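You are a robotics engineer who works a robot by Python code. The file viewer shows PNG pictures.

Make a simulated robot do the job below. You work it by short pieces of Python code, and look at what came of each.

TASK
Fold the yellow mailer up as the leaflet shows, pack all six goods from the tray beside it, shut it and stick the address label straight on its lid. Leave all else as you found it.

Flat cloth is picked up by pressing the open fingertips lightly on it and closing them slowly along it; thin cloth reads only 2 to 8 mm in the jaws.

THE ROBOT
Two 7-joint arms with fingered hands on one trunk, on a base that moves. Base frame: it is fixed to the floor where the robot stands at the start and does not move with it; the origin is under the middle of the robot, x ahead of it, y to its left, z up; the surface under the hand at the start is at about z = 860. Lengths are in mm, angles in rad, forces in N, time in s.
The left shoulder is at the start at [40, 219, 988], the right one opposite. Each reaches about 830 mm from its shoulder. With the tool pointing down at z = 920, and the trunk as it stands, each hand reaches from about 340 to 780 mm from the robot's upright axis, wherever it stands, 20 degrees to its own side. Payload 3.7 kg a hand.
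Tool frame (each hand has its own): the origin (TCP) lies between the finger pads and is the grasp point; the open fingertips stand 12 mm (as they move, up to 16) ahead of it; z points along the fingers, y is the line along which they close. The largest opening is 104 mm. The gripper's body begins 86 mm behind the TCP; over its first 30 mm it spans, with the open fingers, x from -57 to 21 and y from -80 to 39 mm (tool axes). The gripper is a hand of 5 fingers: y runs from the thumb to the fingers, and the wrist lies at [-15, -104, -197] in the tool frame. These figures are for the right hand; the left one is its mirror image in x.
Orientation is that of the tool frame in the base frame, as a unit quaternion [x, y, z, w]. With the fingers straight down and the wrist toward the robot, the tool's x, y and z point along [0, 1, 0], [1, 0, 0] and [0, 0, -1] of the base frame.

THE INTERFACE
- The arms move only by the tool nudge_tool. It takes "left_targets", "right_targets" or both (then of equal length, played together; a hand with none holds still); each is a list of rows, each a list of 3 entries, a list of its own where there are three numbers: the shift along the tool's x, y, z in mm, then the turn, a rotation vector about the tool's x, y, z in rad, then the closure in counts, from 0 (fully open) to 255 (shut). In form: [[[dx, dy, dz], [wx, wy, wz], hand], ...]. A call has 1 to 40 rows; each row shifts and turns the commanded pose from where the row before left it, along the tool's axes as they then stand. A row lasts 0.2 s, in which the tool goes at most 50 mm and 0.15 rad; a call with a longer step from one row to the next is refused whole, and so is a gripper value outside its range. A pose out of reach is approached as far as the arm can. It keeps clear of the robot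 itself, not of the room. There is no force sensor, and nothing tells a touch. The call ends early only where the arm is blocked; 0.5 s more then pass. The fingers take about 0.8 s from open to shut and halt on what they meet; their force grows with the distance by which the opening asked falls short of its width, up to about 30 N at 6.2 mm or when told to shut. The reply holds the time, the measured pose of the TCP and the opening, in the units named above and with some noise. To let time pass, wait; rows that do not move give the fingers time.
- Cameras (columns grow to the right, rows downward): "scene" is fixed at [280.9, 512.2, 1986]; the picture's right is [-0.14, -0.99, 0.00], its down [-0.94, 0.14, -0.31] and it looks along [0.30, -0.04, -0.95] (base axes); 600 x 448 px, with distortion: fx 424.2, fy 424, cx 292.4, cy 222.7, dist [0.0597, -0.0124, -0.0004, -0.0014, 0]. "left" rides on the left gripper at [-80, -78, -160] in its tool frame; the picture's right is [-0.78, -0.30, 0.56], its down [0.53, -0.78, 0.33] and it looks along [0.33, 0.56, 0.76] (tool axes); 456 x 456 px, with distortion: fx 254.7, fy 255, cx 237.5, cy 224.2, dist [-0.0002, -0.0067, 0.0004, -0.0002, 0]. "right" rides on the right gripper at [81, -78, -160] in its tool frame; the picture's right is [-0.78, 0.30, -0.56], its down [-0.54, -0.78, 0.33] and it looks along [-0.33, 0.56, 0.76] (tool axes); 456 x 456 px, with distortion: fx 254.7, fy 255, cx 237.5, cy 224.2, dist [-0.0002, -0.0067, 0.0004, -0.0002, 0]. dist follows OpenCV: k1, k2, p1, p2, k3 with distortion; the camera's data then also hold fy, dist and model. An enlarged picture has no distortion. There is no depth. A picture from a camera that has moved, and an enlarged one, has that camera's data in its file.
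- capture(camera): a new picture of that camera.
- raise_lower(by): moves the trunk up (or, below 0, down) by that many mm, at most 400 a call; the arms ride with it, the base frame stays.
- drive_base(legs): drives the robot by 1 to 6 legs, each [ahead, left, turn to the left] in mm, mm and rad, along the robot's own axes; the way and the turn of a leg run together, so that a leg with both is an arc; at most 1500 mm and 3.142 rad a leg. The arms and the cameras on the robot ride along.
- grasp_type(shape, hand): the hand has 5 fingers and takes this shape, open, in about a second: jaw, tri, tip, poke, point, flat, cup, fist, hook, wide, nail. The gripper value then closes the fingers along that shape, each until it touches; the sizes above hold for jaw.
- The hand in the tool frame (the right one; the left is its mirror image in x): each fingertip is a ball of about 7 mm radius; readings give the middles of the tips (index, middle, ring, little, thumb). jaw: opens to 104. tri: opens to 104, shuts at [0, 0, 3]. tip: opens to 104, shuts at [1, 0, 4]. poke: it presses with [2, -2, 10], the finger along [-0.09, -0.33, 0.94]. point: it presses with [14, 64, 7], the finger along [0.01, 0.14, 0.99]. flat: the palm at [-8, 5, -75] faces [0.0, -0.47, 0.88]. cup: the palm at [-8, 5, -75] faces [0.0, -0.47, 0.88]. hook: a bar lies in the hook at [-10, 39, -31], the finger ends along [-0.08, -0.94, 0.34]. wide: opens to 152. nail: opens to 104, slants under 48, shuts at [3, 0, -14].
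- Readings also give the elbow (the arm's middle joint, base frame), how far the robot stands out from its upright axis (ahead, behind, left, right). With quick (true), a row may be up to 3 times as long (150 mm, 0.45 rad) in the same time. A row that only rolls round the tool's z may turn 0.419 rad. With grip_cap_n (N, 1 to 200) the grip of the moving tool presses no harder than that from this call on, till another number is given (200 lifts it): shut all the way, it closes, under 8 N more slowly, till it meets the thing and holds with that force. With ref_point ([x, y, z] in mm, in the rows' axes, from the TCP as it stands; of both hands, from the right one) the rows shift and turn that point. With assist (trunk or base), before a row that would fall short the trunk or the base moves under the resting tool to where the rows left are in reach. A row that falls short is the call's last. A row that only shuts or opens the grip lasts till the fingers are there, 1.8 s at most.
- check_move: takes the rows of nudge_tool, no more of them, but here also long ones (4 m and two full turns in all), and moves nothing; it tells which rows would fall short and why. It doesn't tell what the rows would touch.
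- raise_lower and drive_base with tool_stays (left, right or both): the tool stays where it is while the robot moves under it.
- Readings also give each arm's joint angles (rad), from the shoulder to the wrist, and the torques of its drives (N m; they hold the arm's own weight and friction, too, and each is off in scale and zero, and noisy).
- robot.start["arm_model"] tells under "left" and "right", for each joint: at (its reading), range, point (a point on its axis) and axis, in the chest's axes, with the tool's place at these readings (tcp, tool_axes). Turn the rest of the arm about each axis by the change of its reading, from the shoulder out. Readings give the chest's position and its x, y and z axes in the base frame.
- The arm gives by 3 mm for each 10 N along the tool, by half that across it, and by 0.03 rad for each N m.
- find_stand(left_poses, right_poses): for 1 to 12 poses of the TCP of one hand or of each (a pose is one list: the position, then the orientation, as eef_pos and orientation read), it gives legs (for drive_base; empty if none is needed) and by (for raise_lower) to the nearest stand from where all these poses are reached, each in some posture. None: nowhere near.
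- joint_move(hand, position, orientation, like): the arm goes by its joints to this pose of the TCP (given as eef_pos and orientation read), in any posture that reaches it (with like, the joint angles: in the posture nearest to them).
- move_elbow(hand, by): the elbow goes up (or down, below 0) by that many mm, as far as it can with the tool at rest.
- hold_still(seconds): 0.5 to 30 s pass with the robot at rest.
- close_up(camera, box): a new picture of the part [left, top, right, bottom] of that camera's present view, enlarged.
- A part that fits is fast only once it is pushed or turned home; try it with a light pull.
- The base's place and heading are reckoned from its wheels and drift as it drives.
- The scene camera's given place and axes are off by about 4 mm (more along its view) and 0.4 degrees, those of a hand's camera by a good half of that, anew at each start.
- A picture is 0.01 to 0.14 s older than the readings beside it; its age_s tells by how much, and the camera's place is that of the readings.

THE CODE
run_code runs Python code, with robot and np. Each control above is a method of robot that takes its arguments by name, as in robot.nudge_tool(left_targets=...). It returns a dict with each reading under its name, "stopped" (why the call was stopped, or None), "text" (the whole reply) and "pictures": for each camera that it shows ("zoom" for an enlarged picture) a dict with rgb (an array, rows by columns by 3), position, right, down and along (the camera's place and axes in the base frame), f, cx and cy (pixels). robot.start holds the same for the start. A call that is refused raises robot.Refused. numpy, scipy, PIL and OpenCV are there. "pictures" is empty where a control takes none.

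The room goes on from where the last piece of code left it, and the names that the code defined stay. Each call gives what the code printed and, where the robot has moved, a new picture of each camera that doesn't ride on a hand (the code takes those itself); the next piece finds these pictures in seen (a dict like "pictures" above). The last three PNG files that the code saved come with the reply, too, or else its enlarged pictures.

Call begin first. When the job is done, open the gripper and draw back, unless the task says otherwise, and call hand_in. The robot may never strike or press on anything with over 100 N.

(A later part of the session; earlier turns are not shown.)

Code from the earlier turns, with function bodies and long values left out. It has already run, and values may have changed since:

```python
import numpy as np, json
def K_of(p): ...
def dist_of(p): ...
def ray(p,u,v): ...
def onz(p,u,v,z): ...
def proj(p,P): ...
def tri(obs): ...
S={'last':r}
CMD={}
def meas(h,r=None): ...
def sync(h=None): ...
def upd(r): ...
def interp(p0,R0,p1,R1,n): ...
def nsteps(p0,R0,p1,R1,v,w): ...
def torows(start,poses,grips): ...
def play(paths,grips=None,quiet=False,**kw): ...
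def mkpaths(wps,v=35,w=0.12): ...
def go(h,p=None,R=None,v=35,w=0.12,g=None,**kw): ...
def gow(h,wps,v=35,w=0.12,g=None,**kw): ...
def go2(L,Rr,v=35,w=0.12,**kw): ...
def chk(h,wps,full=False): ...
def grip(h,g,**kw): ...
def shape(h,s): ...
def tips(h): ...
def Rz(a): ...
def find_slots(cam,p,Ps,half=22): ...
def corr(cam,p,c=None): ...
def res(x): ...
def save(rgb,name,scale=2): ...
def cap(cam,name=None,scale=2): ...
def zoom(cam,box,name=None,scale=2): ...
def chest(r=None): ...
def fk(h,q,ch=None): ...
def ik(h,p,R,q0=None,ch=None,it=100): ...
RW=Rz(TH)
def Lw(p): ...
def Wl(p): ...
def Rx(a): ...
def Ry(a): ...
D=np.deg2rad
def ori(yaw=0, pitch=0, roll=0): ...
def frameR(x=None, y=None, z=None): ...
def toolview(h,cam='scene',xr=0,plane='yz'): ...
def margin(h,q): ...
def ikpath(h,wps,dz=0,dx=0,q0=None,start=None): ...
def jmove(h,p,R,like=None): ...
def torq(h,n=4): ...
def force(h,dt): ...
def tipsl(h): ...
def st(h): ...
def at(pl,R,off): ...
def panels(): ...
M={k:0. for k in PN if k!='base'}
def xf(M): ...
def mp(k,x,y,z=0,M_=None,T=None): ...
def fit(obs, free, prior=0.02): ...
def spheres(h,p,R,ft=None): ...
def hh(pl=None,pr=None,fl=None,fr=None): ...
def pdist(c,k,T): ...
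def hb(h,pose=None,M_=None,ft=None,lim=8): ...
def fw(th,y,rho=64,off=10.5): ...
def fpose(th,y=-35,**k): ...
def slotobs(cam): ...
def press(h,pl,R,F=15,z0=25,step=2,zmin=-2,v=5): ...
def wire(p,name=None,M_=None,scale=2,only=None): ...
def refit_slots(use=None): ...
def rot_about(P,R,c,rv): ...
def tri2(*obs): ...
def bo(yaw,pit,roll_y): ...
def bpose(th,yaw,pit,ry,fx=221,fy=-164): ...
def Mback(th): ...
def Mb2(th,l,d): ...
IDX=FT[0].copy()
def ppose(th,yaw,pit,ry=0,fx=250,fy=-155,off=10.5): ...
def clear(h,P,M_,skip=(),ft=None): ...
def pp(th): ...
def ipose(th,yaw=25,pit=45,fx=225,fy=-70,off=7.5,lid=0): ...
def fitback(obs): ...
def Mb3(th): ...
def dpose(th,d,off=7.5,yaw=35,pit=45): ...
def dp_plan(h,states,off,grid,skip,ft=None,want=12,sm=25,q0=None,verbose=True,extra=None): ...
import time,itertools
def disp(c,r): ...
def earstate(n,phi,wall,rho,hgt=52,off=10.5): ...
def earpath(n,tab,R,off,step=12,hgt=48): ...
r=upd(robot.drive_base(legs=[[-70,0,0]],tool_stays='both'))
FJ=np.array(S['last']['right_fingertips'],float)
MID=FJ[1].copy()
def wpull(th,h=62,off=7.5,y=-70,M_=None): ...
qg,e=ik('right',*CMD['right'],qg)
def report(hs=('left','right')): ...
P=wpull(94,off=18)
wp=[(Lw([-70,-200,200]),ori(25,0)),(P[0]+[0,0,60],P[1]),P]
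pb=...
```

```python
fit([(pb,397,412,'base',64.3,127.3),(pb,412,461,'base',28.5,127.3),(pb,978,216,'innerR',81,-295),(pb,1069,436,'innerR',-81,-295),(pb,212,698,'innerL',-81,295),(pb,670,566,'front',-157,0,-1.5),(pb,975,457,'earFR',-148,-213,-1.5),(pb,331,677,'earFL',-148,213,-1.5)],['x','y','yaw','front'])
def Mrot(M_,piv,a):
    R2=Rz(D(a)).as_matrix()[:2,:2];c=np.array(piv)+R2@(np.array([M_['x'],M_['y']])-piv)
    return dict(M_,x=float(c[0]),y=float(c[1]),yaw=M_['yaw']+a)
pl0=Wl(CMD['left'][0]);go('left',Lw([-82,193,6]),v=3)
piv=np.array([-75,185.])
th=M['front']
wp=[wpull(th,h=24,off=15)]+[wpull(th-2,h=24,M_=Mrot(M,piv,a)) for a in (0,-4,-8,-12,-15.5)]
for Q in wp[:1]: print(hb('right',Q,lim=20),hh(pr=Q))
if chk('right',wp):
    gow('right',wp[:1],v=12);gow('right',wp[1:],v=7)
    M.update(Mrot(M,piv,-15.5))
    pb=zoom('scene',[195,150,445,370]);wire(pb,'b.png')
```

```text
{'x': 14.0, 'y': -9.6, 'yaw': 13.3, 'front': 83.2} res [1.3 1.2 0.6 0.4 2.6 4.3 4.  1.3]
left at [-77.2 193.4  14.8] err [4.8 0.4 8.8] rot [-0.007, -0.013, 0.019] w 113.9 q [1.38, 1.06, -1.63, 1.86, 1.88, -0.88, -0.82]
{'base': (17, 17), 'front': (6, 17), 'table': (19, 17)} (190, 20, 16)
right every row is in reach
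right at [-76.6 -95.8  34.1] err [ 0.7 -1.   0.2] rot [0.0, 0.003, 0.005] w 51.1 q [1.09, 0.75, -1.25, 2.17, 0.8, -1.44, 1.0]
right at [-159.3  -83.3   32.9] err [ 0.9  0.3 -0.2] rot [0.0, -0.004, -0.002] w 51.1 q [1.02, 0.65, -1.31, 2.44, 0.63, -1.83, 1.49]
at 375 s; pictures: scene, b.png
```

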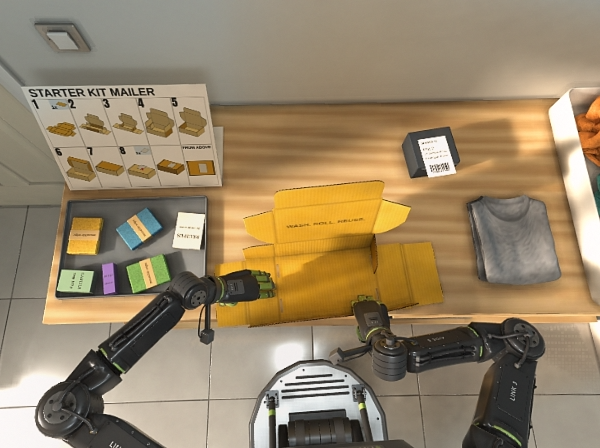

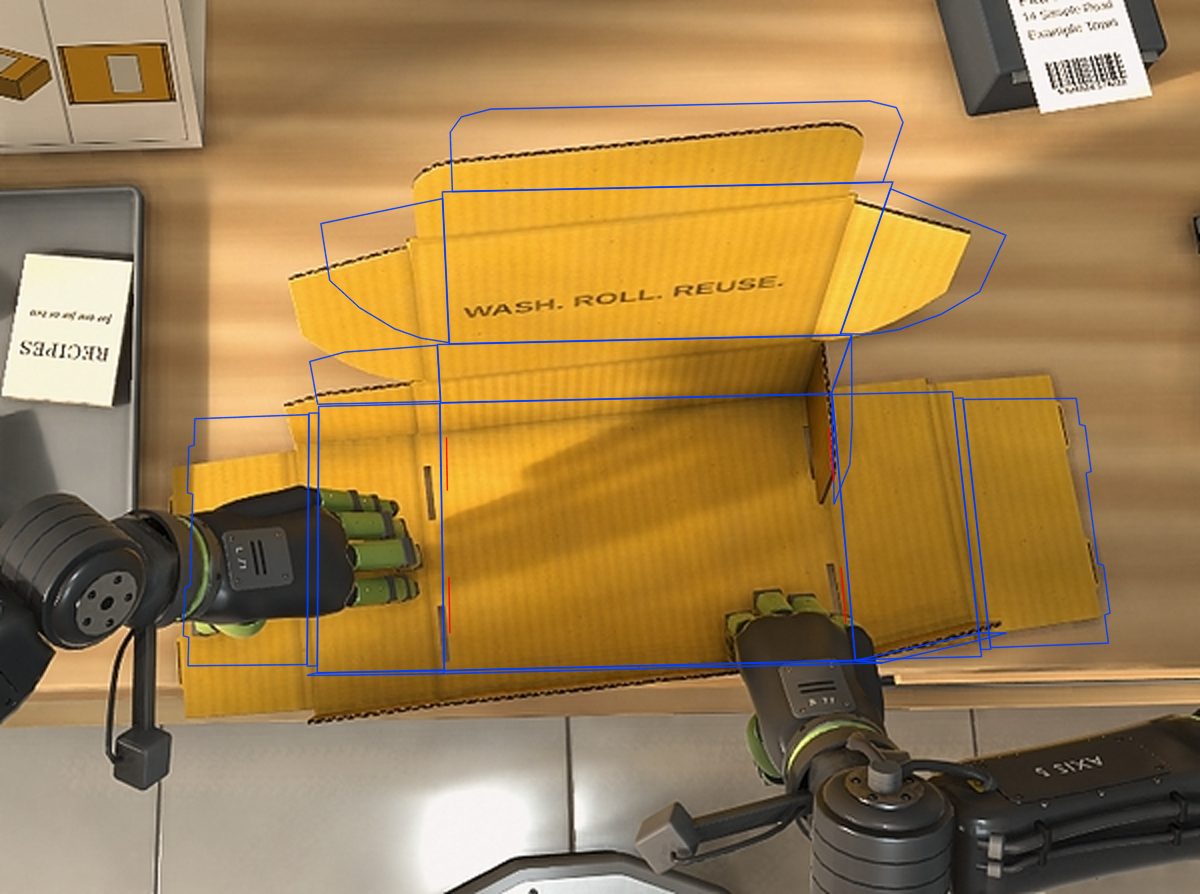

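```python
p,R=CMD['right']
gow('right',[(p+RW.apply([12,0,3]),R),(p+RW.apply([14,0,100]),R),(Lw([-70,-260,170]),ori(35,0))],v=20)
sync('left')
p,R=CMD['left'];gow('left',[(p+[0,0,120],R)],v=20)
shape('left','jaw');shape('right','point')
M.update(x=-56,y=-20,yaw=2.7)
refit_slots()
pb=zoom('scene',[195,150,445,370]);wire(pb,'b.png');pr_=cap('right');wire(pr_,'a.png');pl_=cap('left');wire(pl_,'c.png')
```

```text
right at [ -68.7 -260.7  169.8] err [ 1.3 -0.7 -0.2] rot [0.0, -0.004, -0.002] w 51.1 q [1.32, 1.32, -1.06, 2.09, 1.54, -1.2, 0.17]
left at [-79.5 192.3 134.4] err [-2.3  0.6 -0.7] rot [-0.004, -0.0, -0.002] w 114.0 q [1.59, 1.09, -1.5, 1.9, 1.99, -1.12, -0.69]
left jaw [[-5.8, 58.3, 3.4], [11.4, 59.0, 3.8], [26.5, 60.2, -0.6], [42.9, 57.1, -19.8], [0.3, -59.1, 1.2]] None
right point [[14.3, 65.6, -2.4], [-9.7, -7.7, -56.0], [-25.7, -10.7, -56.9], [-37.9, -10.1, -61.8], [17.9, 31.3, -25.7]] None
scene 0 11.25 8.0 162
scene 2 15.75 -5.5 96
{0: array([ -9.5, 111.4,   3. ]), 2: array([   6.3, -157.4,    3. ])}
[-48.  -25.4] 3.3579370664375565 7.009078392454683
at 383 s; pictures: scene, b.png, a.png, c.png
```

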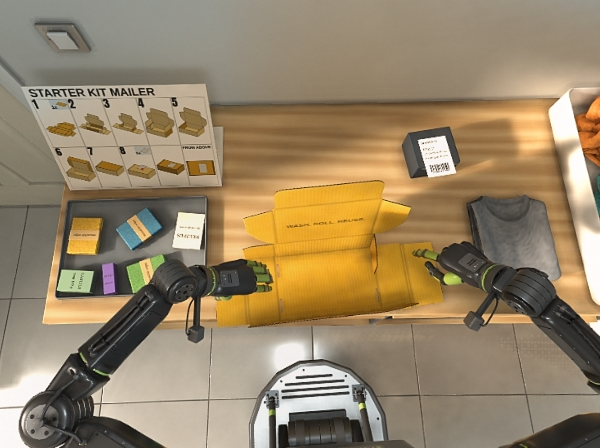

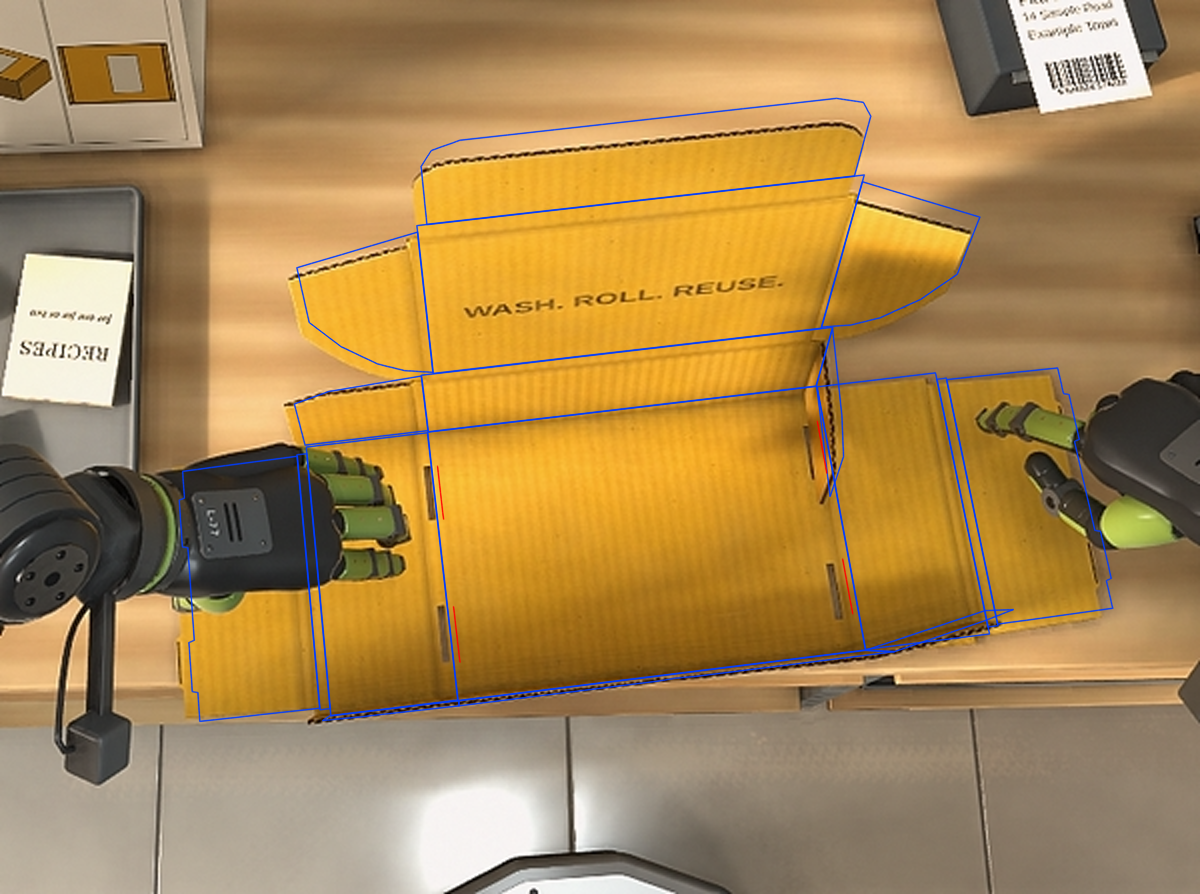

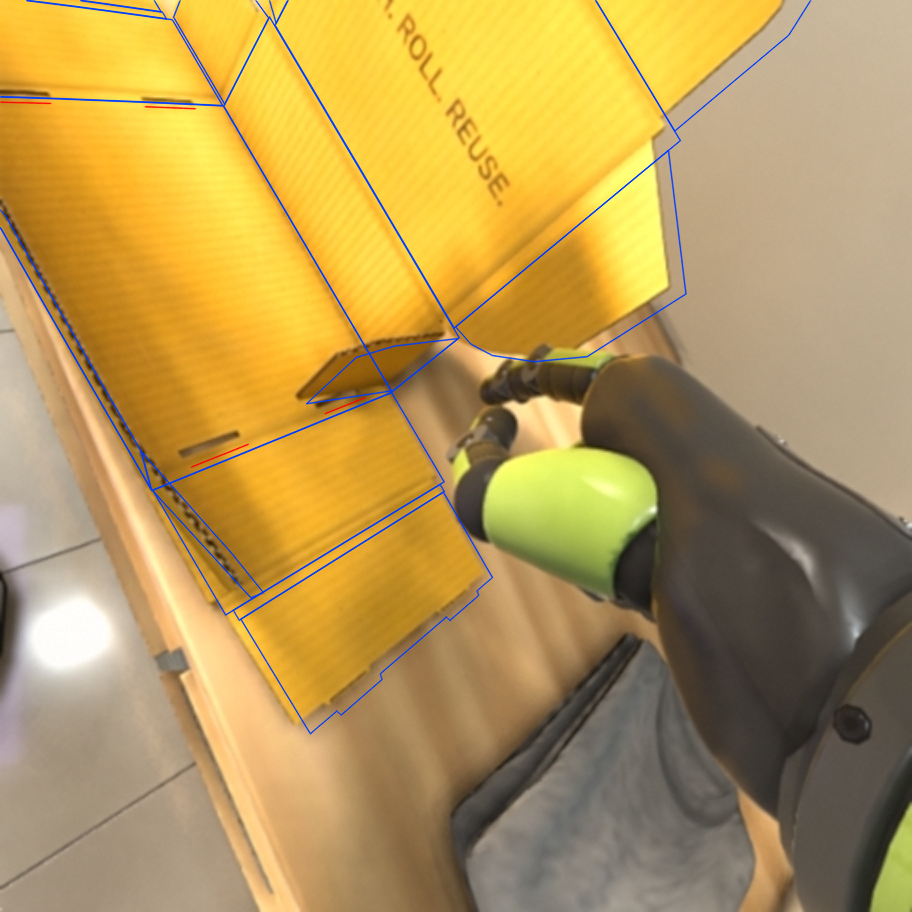

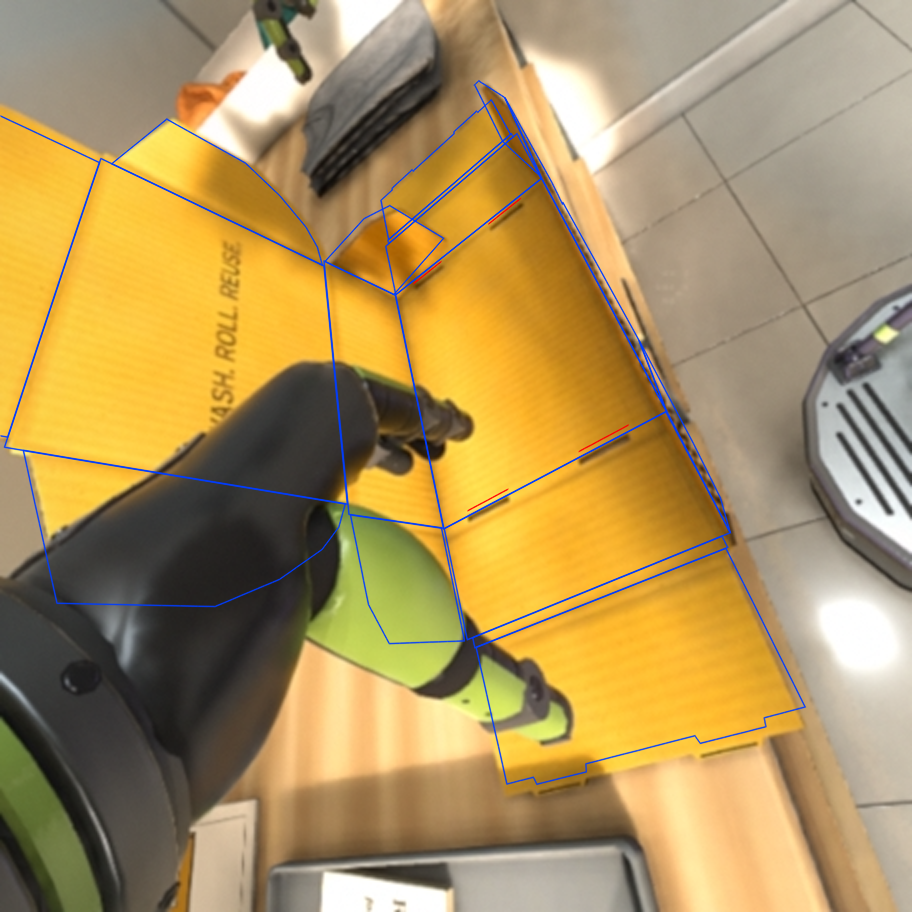

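```python
fit([(pb,427,466,'base',64.3,127.3),(pb,432,519,'base',28.5,127.3),(pb,441,606,'base',-28.5,127.3),(pb,447,661,'base',-64.3,127.3),(pb,830,564,'base',-28.5,-127.7),(pb,839,619,'base',-64.3,-127.7),(pb,1050,375,'innerR',81,-295),
 (pr_,239,434,'base',-28.5,-127.7),(pr_,181,454,'base',-64.3,-127.7),(pl_,580,459,'base',-28.5,127.3),(pl_,629,437,'base',-64.3,127.3),(pl_,469,517,'base',64.3,127.3),
 (pb,999,625,'earFR',-148,-213,-1.5),(pb,309,721,'earFL',-148,213,-1.5),(pb,650,678,'front',-164.5,0,-1.5),(pr_,664,131,'lid',335.5,-123.5),(pb,856,194,'lid',335.5,-123.5),(pb,408,240,'lid',335.5,123.5),(pr_,443,334,'back',166,-131),(pr_,298,398,'earBR',90,-213),(pb,823,502,'earBR',90,-213,-1.5),(pb,286,405,'earBL',148,213,-1.5)],['x','y','yaw','front','earFR','back','lid','earBR'])
RH=ori(-55+M['yaw'],0);ph=mp('base',5,15)
print(hb('left',(Lw([ph[0],ph[1],12]),RH),lim=20))
gow('left',[(Lw([ph[0],ph[1],130]),RH),(Lw([ph[0],ph[1],45]),RH)],g=30)
press('left',ph[:2],RH,18,z0=22)
f0=M['front']
EF=[(10,f0,64,19,22),(14,f0,64,10.5,22),(30,f0+3,63,10.5,26),(50,f0+4,62,10.5,32),(70,f0+4,62,10.5,36),(95,f0+3,62,10.5,38),(120,f0+1,62,10.5,38),(142,f0-2,62,10.5,38)]
sts=[earstate('earFR',ph_,w,rho,hg,off) for ph_,w,rho,off,hg in EF]
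grid=list(itertools.product((30,45,60,75,90),(0,15,30),(-20,0,20)))
oF=dp_plan('right',sts,IDX,grid,(17,),extra=disp,want=8)
```

```text
{'x': -49.0, 'y': -17.5, 'yaw': 2.6, 'front': 84.8, 'earFR': 7.4, 'back': 79.8, 'lid': -1.5, 'earBR': 95.0} res [0.7 0.4 0.5 0.8 0.4 0.4 0.9 0.5 1.4 2.1 1.6 1.7 1.9 2.6 7.  2.5 0.9 0.7
 3.7 2.9 1.4 1.6]
{'base': (-2, 21), 'back': (13, 29), 'table': (1, 21)}
left at [-45.8  -0.6  44.4] err [-1.1  1.7 -0.6] rot [-0.002, -0.001, -0.0] w 90.6 q [1.57, 0.53, -1.76, 1.89, 1.14, -0.82, 0.61]
press left z 2 F [  2.   -2.4 -18.7]
left tcp [-44.6  -1.3  14.2] cmd [-44.7  -2.3   2. ] rot [-0.014, -0.02, 0.002] w 91.4 tips [[-17, -47, 12], [-4, -36, 12], [9, -28, 15], [21, -17, 32], [-78, 42, 10]]
(90, 15, 20) clear 19 margin 0.44 [-137.7 -219.    23.7]
(90, 15, 20) clear 4 margin 0.47 [-125.  -216.8   24.9]
(90, 15, 20) clear 6 margin 0.51 [-107.1 -211.1   29.3]
(90, 15, 20) clear 7 margin 0.56 [ -88.9 -198.4   35.3]
(90, 15, 20) clear 7 margin 0.62 [ -75.9 -181.    39.6]
(90, 30, 20) clear 33 margin 0.37 [ -69.8 -154.7   42.9]
(90, 30, 20) clear 8 margin 0.41 [ -76.1 -128.    44.7]
(90, 30, 20) clear 5 margin 0.44 [ -91.7 -108.1   46. ]
at 392 s; pictures: scene
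```

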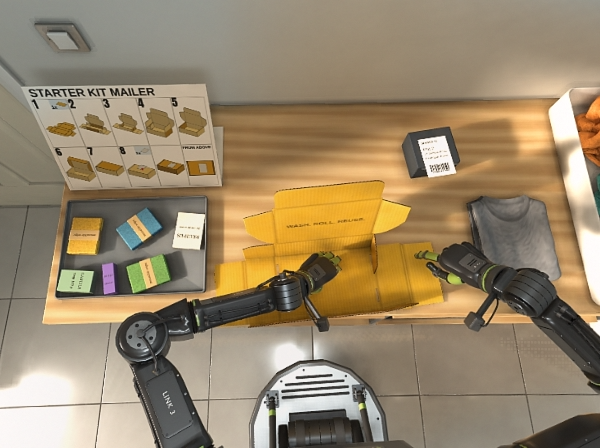

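```python
EF=[(7,f0,64,22,22,70,15,15),(9,f0,64,10.5,22,70,15,15),(30,f0+3,63,10.5,26,74,15,12),(50,f0+4,62,10.5,32,78,15,8),(70,f0+4,62,10.5,36,82,15,4),(95,f0+3,62,10.5,38,86,15,0),(120,f0+1,62,10.5,38,90,15,0),(142,f0-2,62,10.5,38,92,15,0)]
def epose(n,tab,ph_,off,h=None):
    A=np.array(tab,float);w,rho,o,hg,yaw,pit,ry=[np.interp(ph_,A[:,0],A[:,k]) for k in range(1,8)]
    M_,pt_=earstate(n,ph_,w,rho,hg,o)
    return at(pt_,bo(yaw,pit,ry),off),M_
phs=[7,9,20,30,40,50,60,70,82,95,108,120,131,142]
path=[epose('earFR',EF,a,IDX)[0] for a in phs]
for a in phs[::2]+[142]:
    P,M_=epose('earFR',EF,a,IDX);print(a,hb('right',P,M_,lim=12),round(clear('right',P,M_,skip=(17,))),hh(pr=P))
pre=[(path[0][0]+RW.apply([-8,-10,110]),path[0][1]),(path[0][0]+RW.apply([-8,-5,0]),path[0][1])]
if chk('right',pre+path):
    gow('right',pre[:1],v=25);gow('right',pre[1:],v=15)
    gow('right',path[:6],v=7)
    M_=epose('earFR',EF,50,IDX)[1]
    wire(cap('right'),'a.png',M_);wire(cap('left'),'c.png',M_);wire(zoom('scene',[195,150,445,370]),'b.png',M_)
```

```text
7 {'earFR': (11, 17)} 15 (196, 16, 17)
20 {'earFR': (0, 17)} 5 (178, 16, 17)
40 {'earFR': (-1, 17)} 6 (160, 16, 17)
60 {'earFR': (-1, 17)} 6 (140, 16, 17)
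82 {'earFR': (-1, 17)} 6 (117, 16, 17)
108 {'earFR': (-1, 17)} 7 (92, 15, 17)
131 {'earFR': (-1, 17)} 7 (80, 15, 17)
142 {'earFR': (-1, 17)} 7 (80, 15, 17)
right every row is in reach
right at [-152.7 -290.8  116.1] err [-0.5 -1.6  0.8] rot [0.002, -0.001, 0.004] w 0.0 q [1.19, 1.77, -1.37, 2.13, 2.5, -0.76, -1.52]
right at [-151.7 -284.5    3.6] err [ 0.5 -0.3 -1.7] rot [0.002, -0.0, 0.002] w 0.0 q [1.07, 1.63, -1.62, 2.03, 2.66, -0.55, -1.95]
right at [ -81.8 -258.8   19.6] err [ 1.  -0.3  0.4] rot [0.004, -0.002, 0.001] w 0.0 q [1.23, 1.34, -1.58, 1.77, 2.42, -0.81, -1.57]
at 400 s; pictures: scene, a.png, c.png, b.png
```

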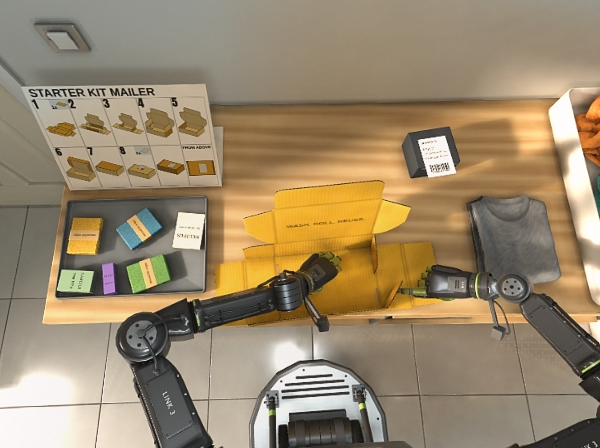

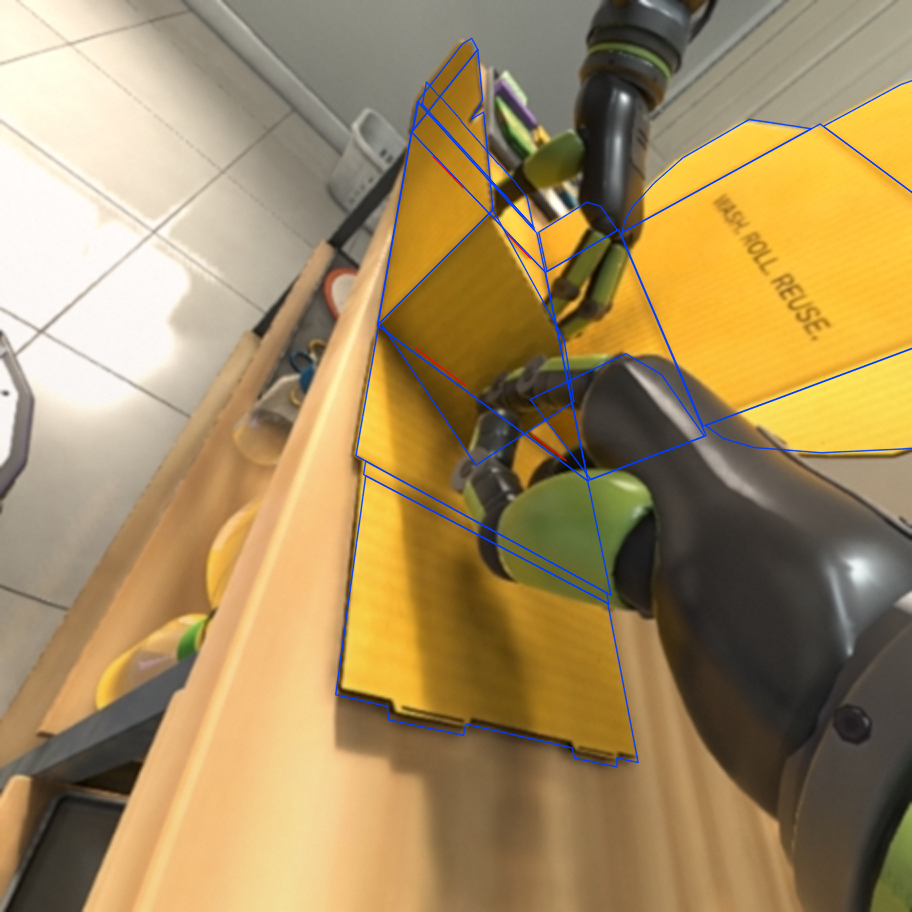

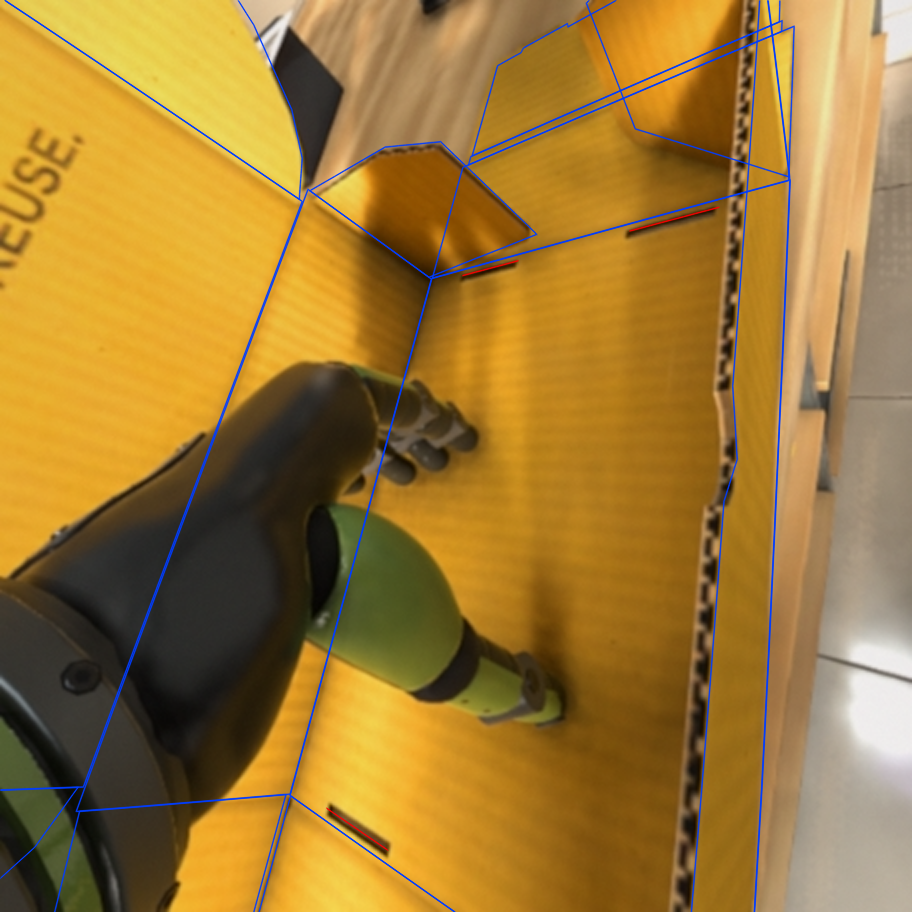

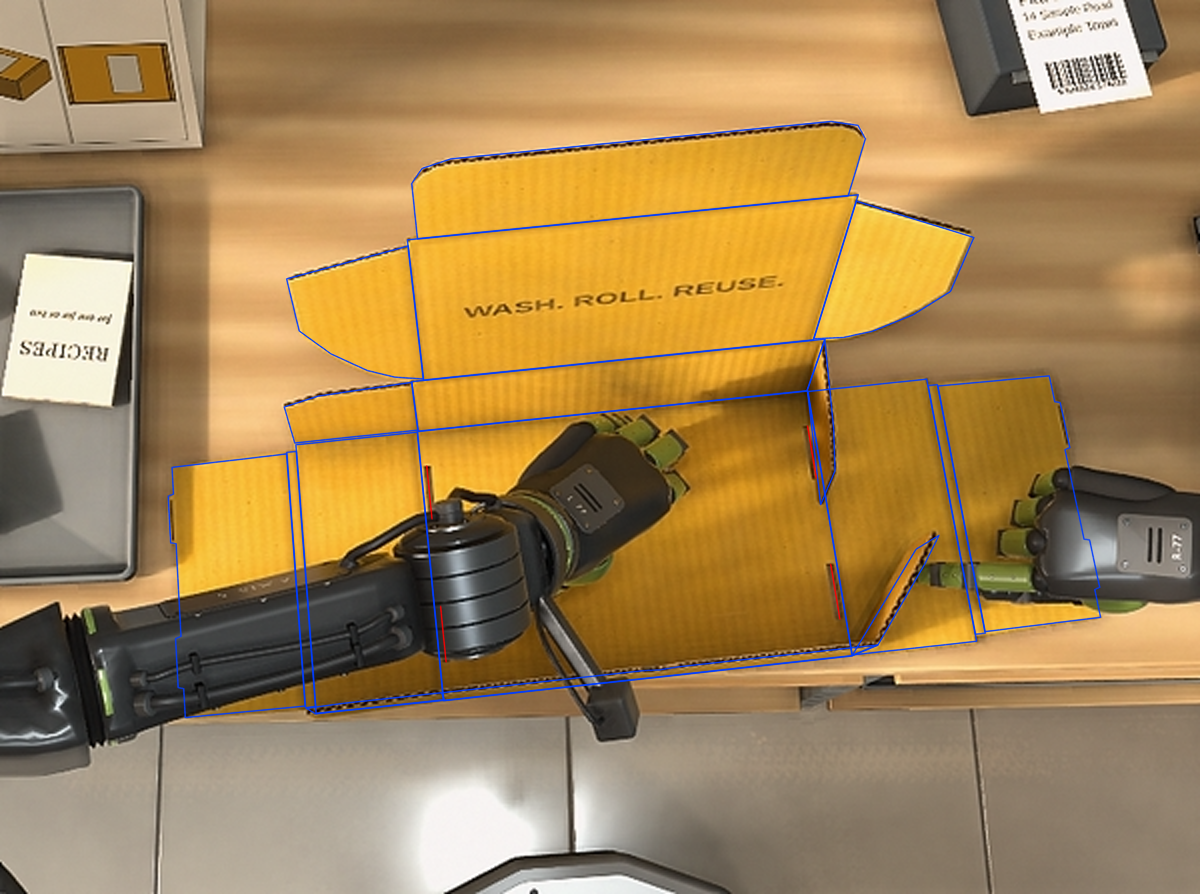

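```python
def follow(h,path,fi=0,off=None,lim=6,v=7,w=0.06,verbose=True):
    for P in path:
        if not gow(h,[P],v=v,w=w,quiet=True): return False
        want=Wl(P[0]+P[1].apply(off));got=tipsl(h)[fi];e=np.linalg.norm(want-got)
        if verbose: print('  ',want,'lag',got-want)
        if e>lim: print('LAG too large');return False
    return True
ok=follow('right',path[6:],0,IDX)
M_=epose('earFR',EF,142,IDX)[1];wire(cap('left'),'c.png',M_)
if ok:
    gow('right',[epose('earFR',EF,a,IDX)[0] for a in (130,115,100,85,72)],v=9)
    p,R=CMD['right'];gow('right',[(p+RW.apply([0,-20,90]),R)],v=20)
    M.update(earFR=97,front=86)
    pb=zoom('scene',[195,150,445,370]);wire(pb,'b.png');pr_=cap('right');wire(pr_,'a.png')
```

```text
[ -81.6 -190.3   37.5] lag [ 2.   2.5 -0.3]
   [ -75.9 -181.    39.6] lag [2.3 2.3 0. ]
   [ -71.5 -168.7   41.2] lag [0.5 3.4 0.5]
   [ -69.8 -154.7   42.9] lag [ 1.2  1.  -1.5]
   [ -71.6 -140.5   43.9] lag [ 1.3  0.9 -0.7]
   [ -76.1 -128.    44.7] lag [0.8 3.2 0.6]
   [ -83.  -117.4   45.6] lag [ 2.4  3.2 -2.4]
   [ -91.7 -108.1   46. ] lag [ 3.6 -0.5  0.8]
right at [ -65.4 -237.9   23. ] err [ 0.1  0.9 -0.8] rot [0.001, 0.004, 0.001] w 96.2 q [1.31, 1.21, -1.6, 1.66, 2.4, -0.93, -1.48]
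right at [ -64.7 -258.2  114.1] err [0.9 0.6 0.3] rot [0.001, 0.004, 0.001] w 96.2 q [1.44, 1.27, -1.49, 1.69, 2.38, -1.12, -1.32]
at 413 s; pictures: scene, c.png, b.png, a.png
```

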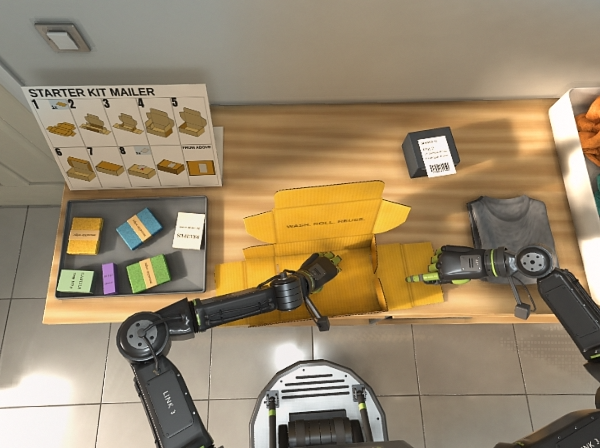

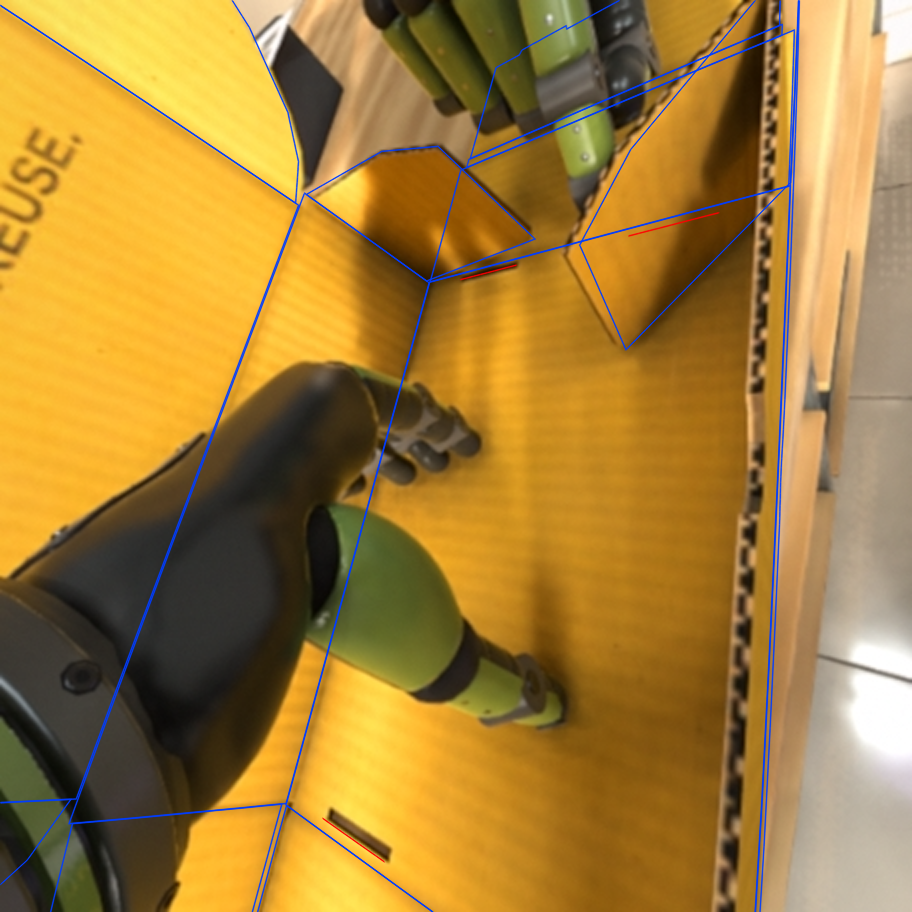

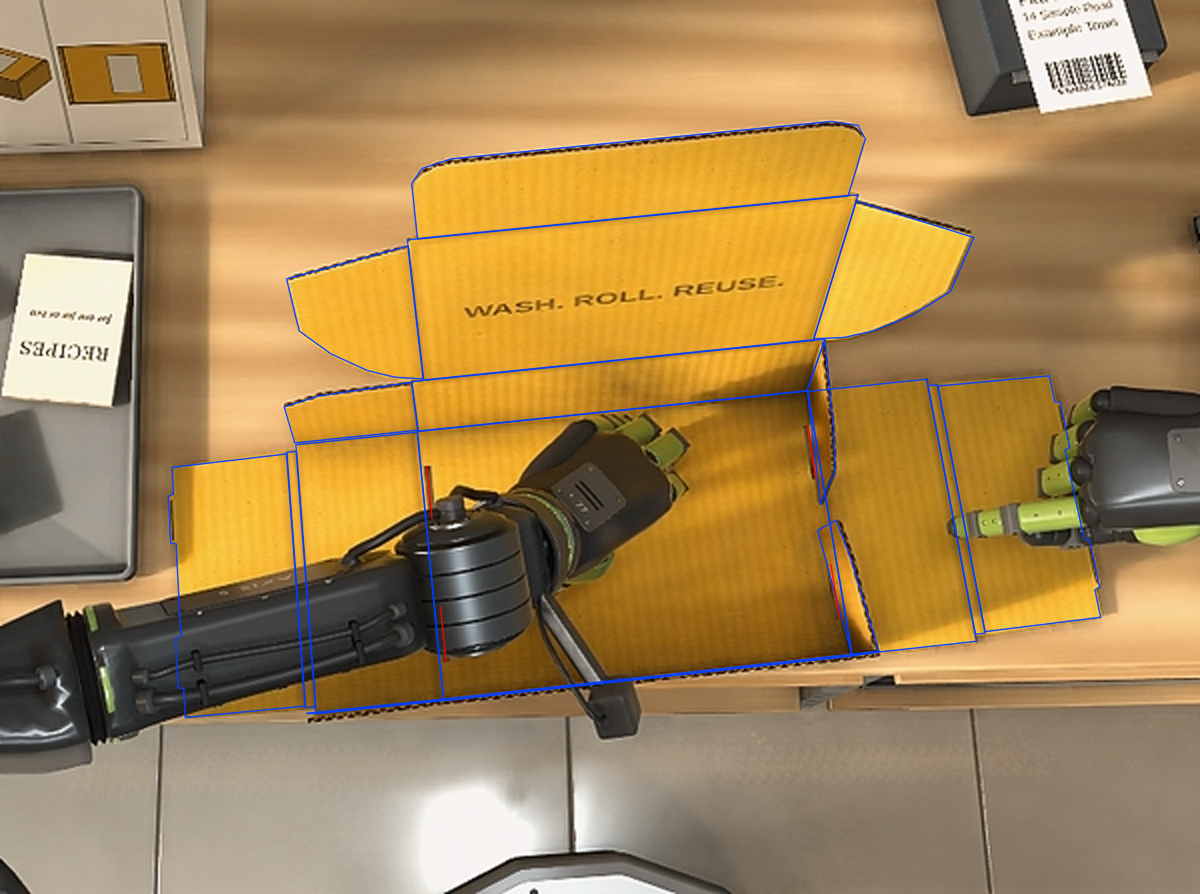

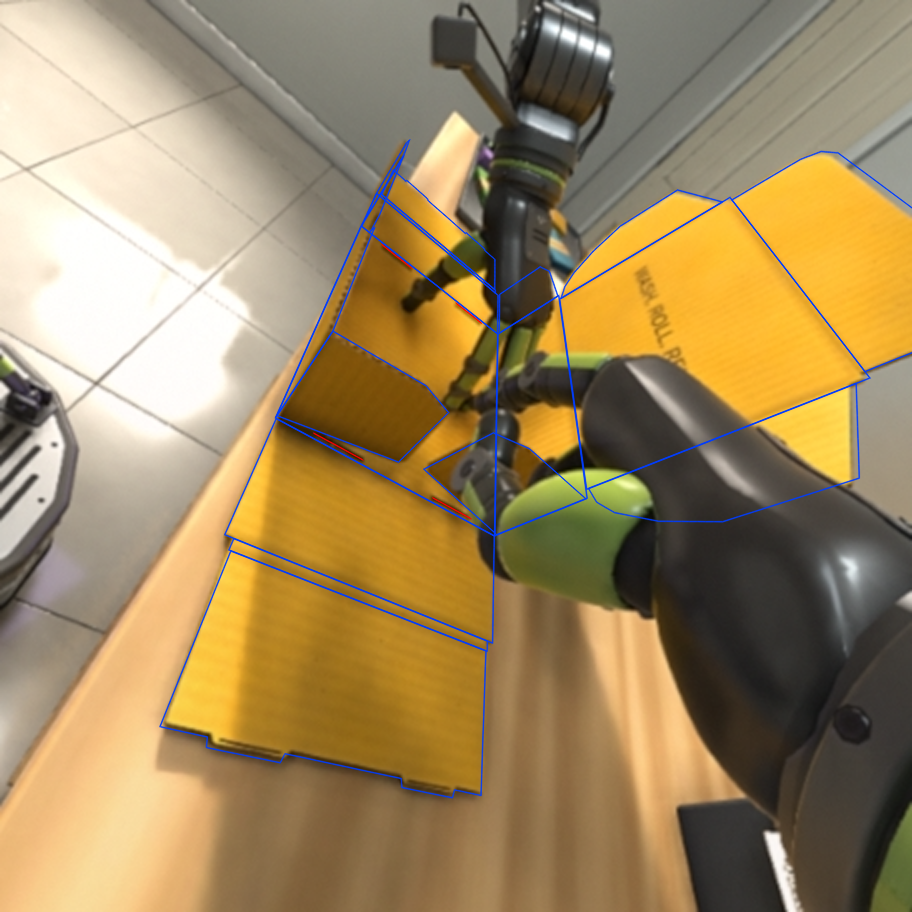

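```python
M.update(front=84,earFR=96)
print('tray rim',tri2((pb,131,578),(pl_,637,843)),tri2((pb,140,190),(pl_,272,872)))
go('left',Lw([ph[0],ph[1],50]),v=12,quiet=True)
gow('left',[(Lw([ph[0]-10,ph[1],140]),None),(Lw([-90,260,170]),ori(-60,10))])
shape('left','point');shape('right','jaw')
upd(robot.hold_still(seconds=0.5));FTL=np.array(S['last']['left_fingertips'],float);IDL=np.array([-13.7,61.5,-0.7]);print(FTL)
RH=ori(55+M['yaw'],0);ph=mp('base',5,-15)
print(hb('right',(Lw([ph[0],ph[1],12]),RH),lim=20))
wp=[(Lw([-60,-230,150]),RH),(Lw([ph[0]-10,ph[1],135]),RH),(Lw([ph[0],ph[1],45]),RH)]
if chk('right',wp):
    gow('right',wp,g=30);press('right',ph[:2],RH,18,z0=22)
def tray(c,r):
    lo=np.array([-62,290,0]);hi=np.array([215,720,48])
    return (np.linalg.norm(c-np.clip(c,lo,hi),axis=1)-r).min()
b0=M['back']
EBL=[(0,b0,68,17,42),(20,b0+6,66,10.5,42),(45,87,64,10.5,42),(70,87,62,10.5,42),(95,87,62,10.5,40),(120,85,62,10.5,38),(142,82,62,10.5,36)]
sts=[earstate('earBL',ph_,w,rho,hg,off) for ph_,w,rho,off,hg in EBL]
grid=list(itertools.product((-45,-60,-75,-90),(0,15,30,45,60),(-40,-20,0,20)))
oB=dp_plan('left',sts,IDL,grid,(16,17),extra=tray)
```

```text
tray rim (array([-54. , 306. ,   7.7]), [0.48, 0.48]) (array([213.2, 300.9,  10.3]), [1.09, 1.09])
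left at [-89.5 262.9 170.9] err [0.5 2.9 0.9] rot [0.0, -0.0, 0.001] w 92.8 q [1.64, 1.42, -1.46, 2.02, 2.04, -0.99, -0.54]
left point [[-13.8, 66.5, -1.6], [11.3, -7.6, -55.4], [24.7, -11.3, -56.9], [38.9, -11.0, -61.6], [-18.8, 33.2, -26.8]] None
right jaw [[5.7, 58.4, 3.2], [-11.3, 55.9, 3.8], [-27.0, 53.4, 0.8], [-42.8, 48.6, -14.1], [1.3, -56.3, 3.2]] None
[[-14.   61.5   0. ]
 [ 10.1  -6.8 -58.7]
 [ 24.   -9.7 -62.2]
 [ 37.7  -9.8 -66.9]
 [-16.6  30.8 -27.3]]
{'base': (-3, 21), 'back': (13, 29), 'table': (0, 21)}
right every row is in reach
right at [-42.  -32.6  45.8] err [ 1.4 -0.3  0.8] rot [-0.002, 0.0, -0.004] w 91.1 q [1.54, 0.68, -1.72, 1.91, 1.3, -0.8, 0.33]
press right z 0 F [  2.    3.2 -21.4]
right tcp [-40.7 -31.1  13.7] cmd [-43.4 -32.3   0. ] rot [0.016, -0.02, -0.002] w 93.4 tips [[-17, 16, 11], [-3, 6, 12], [11, 0, 14], [24, -10, 32], [-70, -76, 10]]
(-75, 15, 0) clear 12 margin 0.49 [ 54.2 186.3  40.8]
(-75, 15, 0) clear 13 margin 0.51 [ 20.5 182.4  45.3]
(-75, 15, 0) clear 17 margin 0.55 [ -4.9 168.3  46.4]
(-75, 15, 0) clear 50 margin 0.61 [-20.7 146.   47.3]
(-75, 15, 0) clear 52 margin 0.68 [-27.6 119.6  45.7]
(-75, 15, 0) clear 52 margin 0.75 [-21.4  92.9  45.5]
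(-75, 15, 0) clear 10 margin 0.77 [-6.  73.1 44.6]
at 431 s; pictures: scene
```

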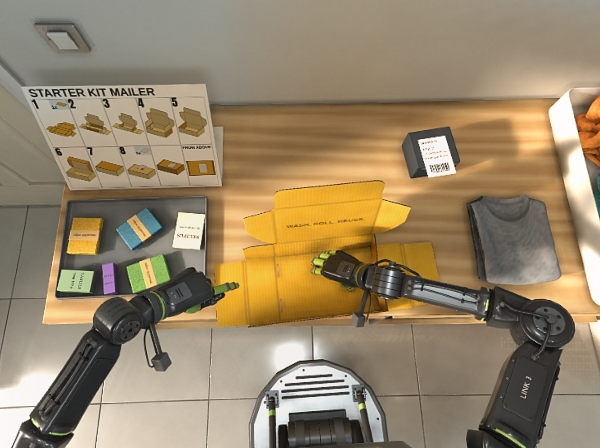

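```python
EBL=[(0,b0,68,19,42,-72,25,0),(4,b0,68,10.5,42,-72,25,0),(20,b0+6,66,10.5,42,-73,22,0),(45,87,64,10.5,42,-75,18,0),(70,87,62,10.5,42,-75,15,0),(95,87,62,10.5,40,-75,15,0),(120,85,62,10.5,38,-75,15,0),(142,82,62,10.5,36,-75,15,0)]
phs=[0,4,15,27,39,51,63,75,87,98,109,120,131,142]
path=[epose('earBL',EBL,a,IDL)[0] for a in phs]
for a in phs[::3]+[142]:
    P,M_=epose('earBL',EBL,a,IDL);print(a,hb('left',P,M_,lim=12),round(clear('left',P,M_,skip=(17,))),hh(pl=P),round(tray(*spheres('left',*P))),hb('right',meas('right'),M_,lim=15).get('earBL'))
pre=[(path[0][0]+RW.apply([-20,55,90]),path[0][1]),(path[0][0]+RW.apply([0,38,12]),path[0][1]),(path[0][0]+RW.apply([3,22,0]),path[0][1])]
for P in pre: print(hb('left',P,lim=20),tray(*spheres('left',*P)))
if chk('left',pre+path):
    gow('left',pre[:1],v=30);gow('left',pre[1:],v=15);gow('left',path[:1],v=8)
    wire(cap('left'),'a.png')
    ok=follow('left',path[1:],0,IDL,lim=7)
    M_=epose('earBL',EBL,142,IDL)[1];wire(cap('right'),'c.png',M_)
    if ok:
        gow('left',[epose('earBL',EBL,a,IDL)[0] for a in (130,115,100,85,72)],v=9)
        p,R=CMD['left'];gow('left',[(p+RW.apply([-20,30,90]),R)],v=20)
        M.update(earBL=97)
    pb=zoom('scene',[195,150,445,370]);wire(pb,'b.png')
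```

```text
0 {'earBL': (2, 16)} 2 (170, 17, 19) 4 None
27 {'earBL': (0, 17)} 1 (153, 17, 16) 17 None
63 {'earBL': (0, 17)} 6 (124, 17, 16) 44 None
98 {'earBL': (0, 17)} 7 (88, 17, 15) 64 None
131 {'earBL': (0, 17)} 7 (55, 17, 15) 78 None
142 {'earBL': (0, 17), 'dustL': (10, 9)} 6 (47, 17, 15) 82 None
{} 77.94986605526265
{} -0.050133944737353886
{'earBL': (14, 17)} -3.8982434259435195
left every row is in reach
left at [ 30.7 299.5 106.7] err [1.2 1.4 2.9] rot [-0.003, -0.003, -0.006] w 96.1 q [1.36, 1.11, -1.45, 1.29, 2.57, -1.07, -1.4]
left at [ 50.2 265.9  13.2] err [-2.3  0.8 -0.6] rot [-0.005, -0.003, -0.004] w 96.1 q [1.13, 0.95, -1.32, 1.16, 2.51, -0.99, -1.51]
left at [ 49.7 244.   13.5] err [ 0.2  1.  -0.3] rot [-0.003, -0.003, -0.004] w 96.1 q [1.12, 0.95, -1.33, 1.23, 2.48, -0.93, -1.46]
   [ 43.1 186.3  42.8] lag [-1.   0.6 -0.2]
   [ 27.5 184.1  45. ] lag [0.9 1.  0.4]
   [ 12.8 179.5  45.8] lag [-1.5  1.   0.7]
   [  0.6 172.6  46.3] lag [-0.5 -0.1 -0.8]
   [ -9.6 163.5  46.7] lag [-0.9  2.  -0.2]
   [-17.3 152.8  47.1] lag [ 0.5 -0.1 -0.7]
   [-23. 141.  47.] lag [-2.3 -0.5  1.3]
   [-26.7 128.3  46.3] lag [-1.5 -0.3  0.8]
   [-27.5 116.3  45.7] lag [-0.   1.8 -0.3]
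   [-25.5 104.4  45.7] lag [-0.5  0.7  0.8]
   [-21.4  92.9  45.5] lag [-1.2  0.1  2. ]
   [-14.6  82.3  45.3] lag [ 0.4 -1.7  1.8]
   [-6.  73.1 44.6] lag [-0.9  1.2  3.5]
left at [-27.8 205.7  32. ] err [-1.3  1.1  1.4] rot [-0.004, -0.004, -0.0] w 96.1 q [1.27, 1.1, -1.51, 1.69, 2.2, -0.77, -1.09]
left at [-47.  238.6 120.7] err [-0.5  4.   0.1] rot [-0.004, -0.004, -0.0] w 96.1 q [1.4, 1.23, -1.4, 1.77, 2.22, -0.96, -0.96]
at 452 s; pictures: scene, a.png, c.png, b.png
```

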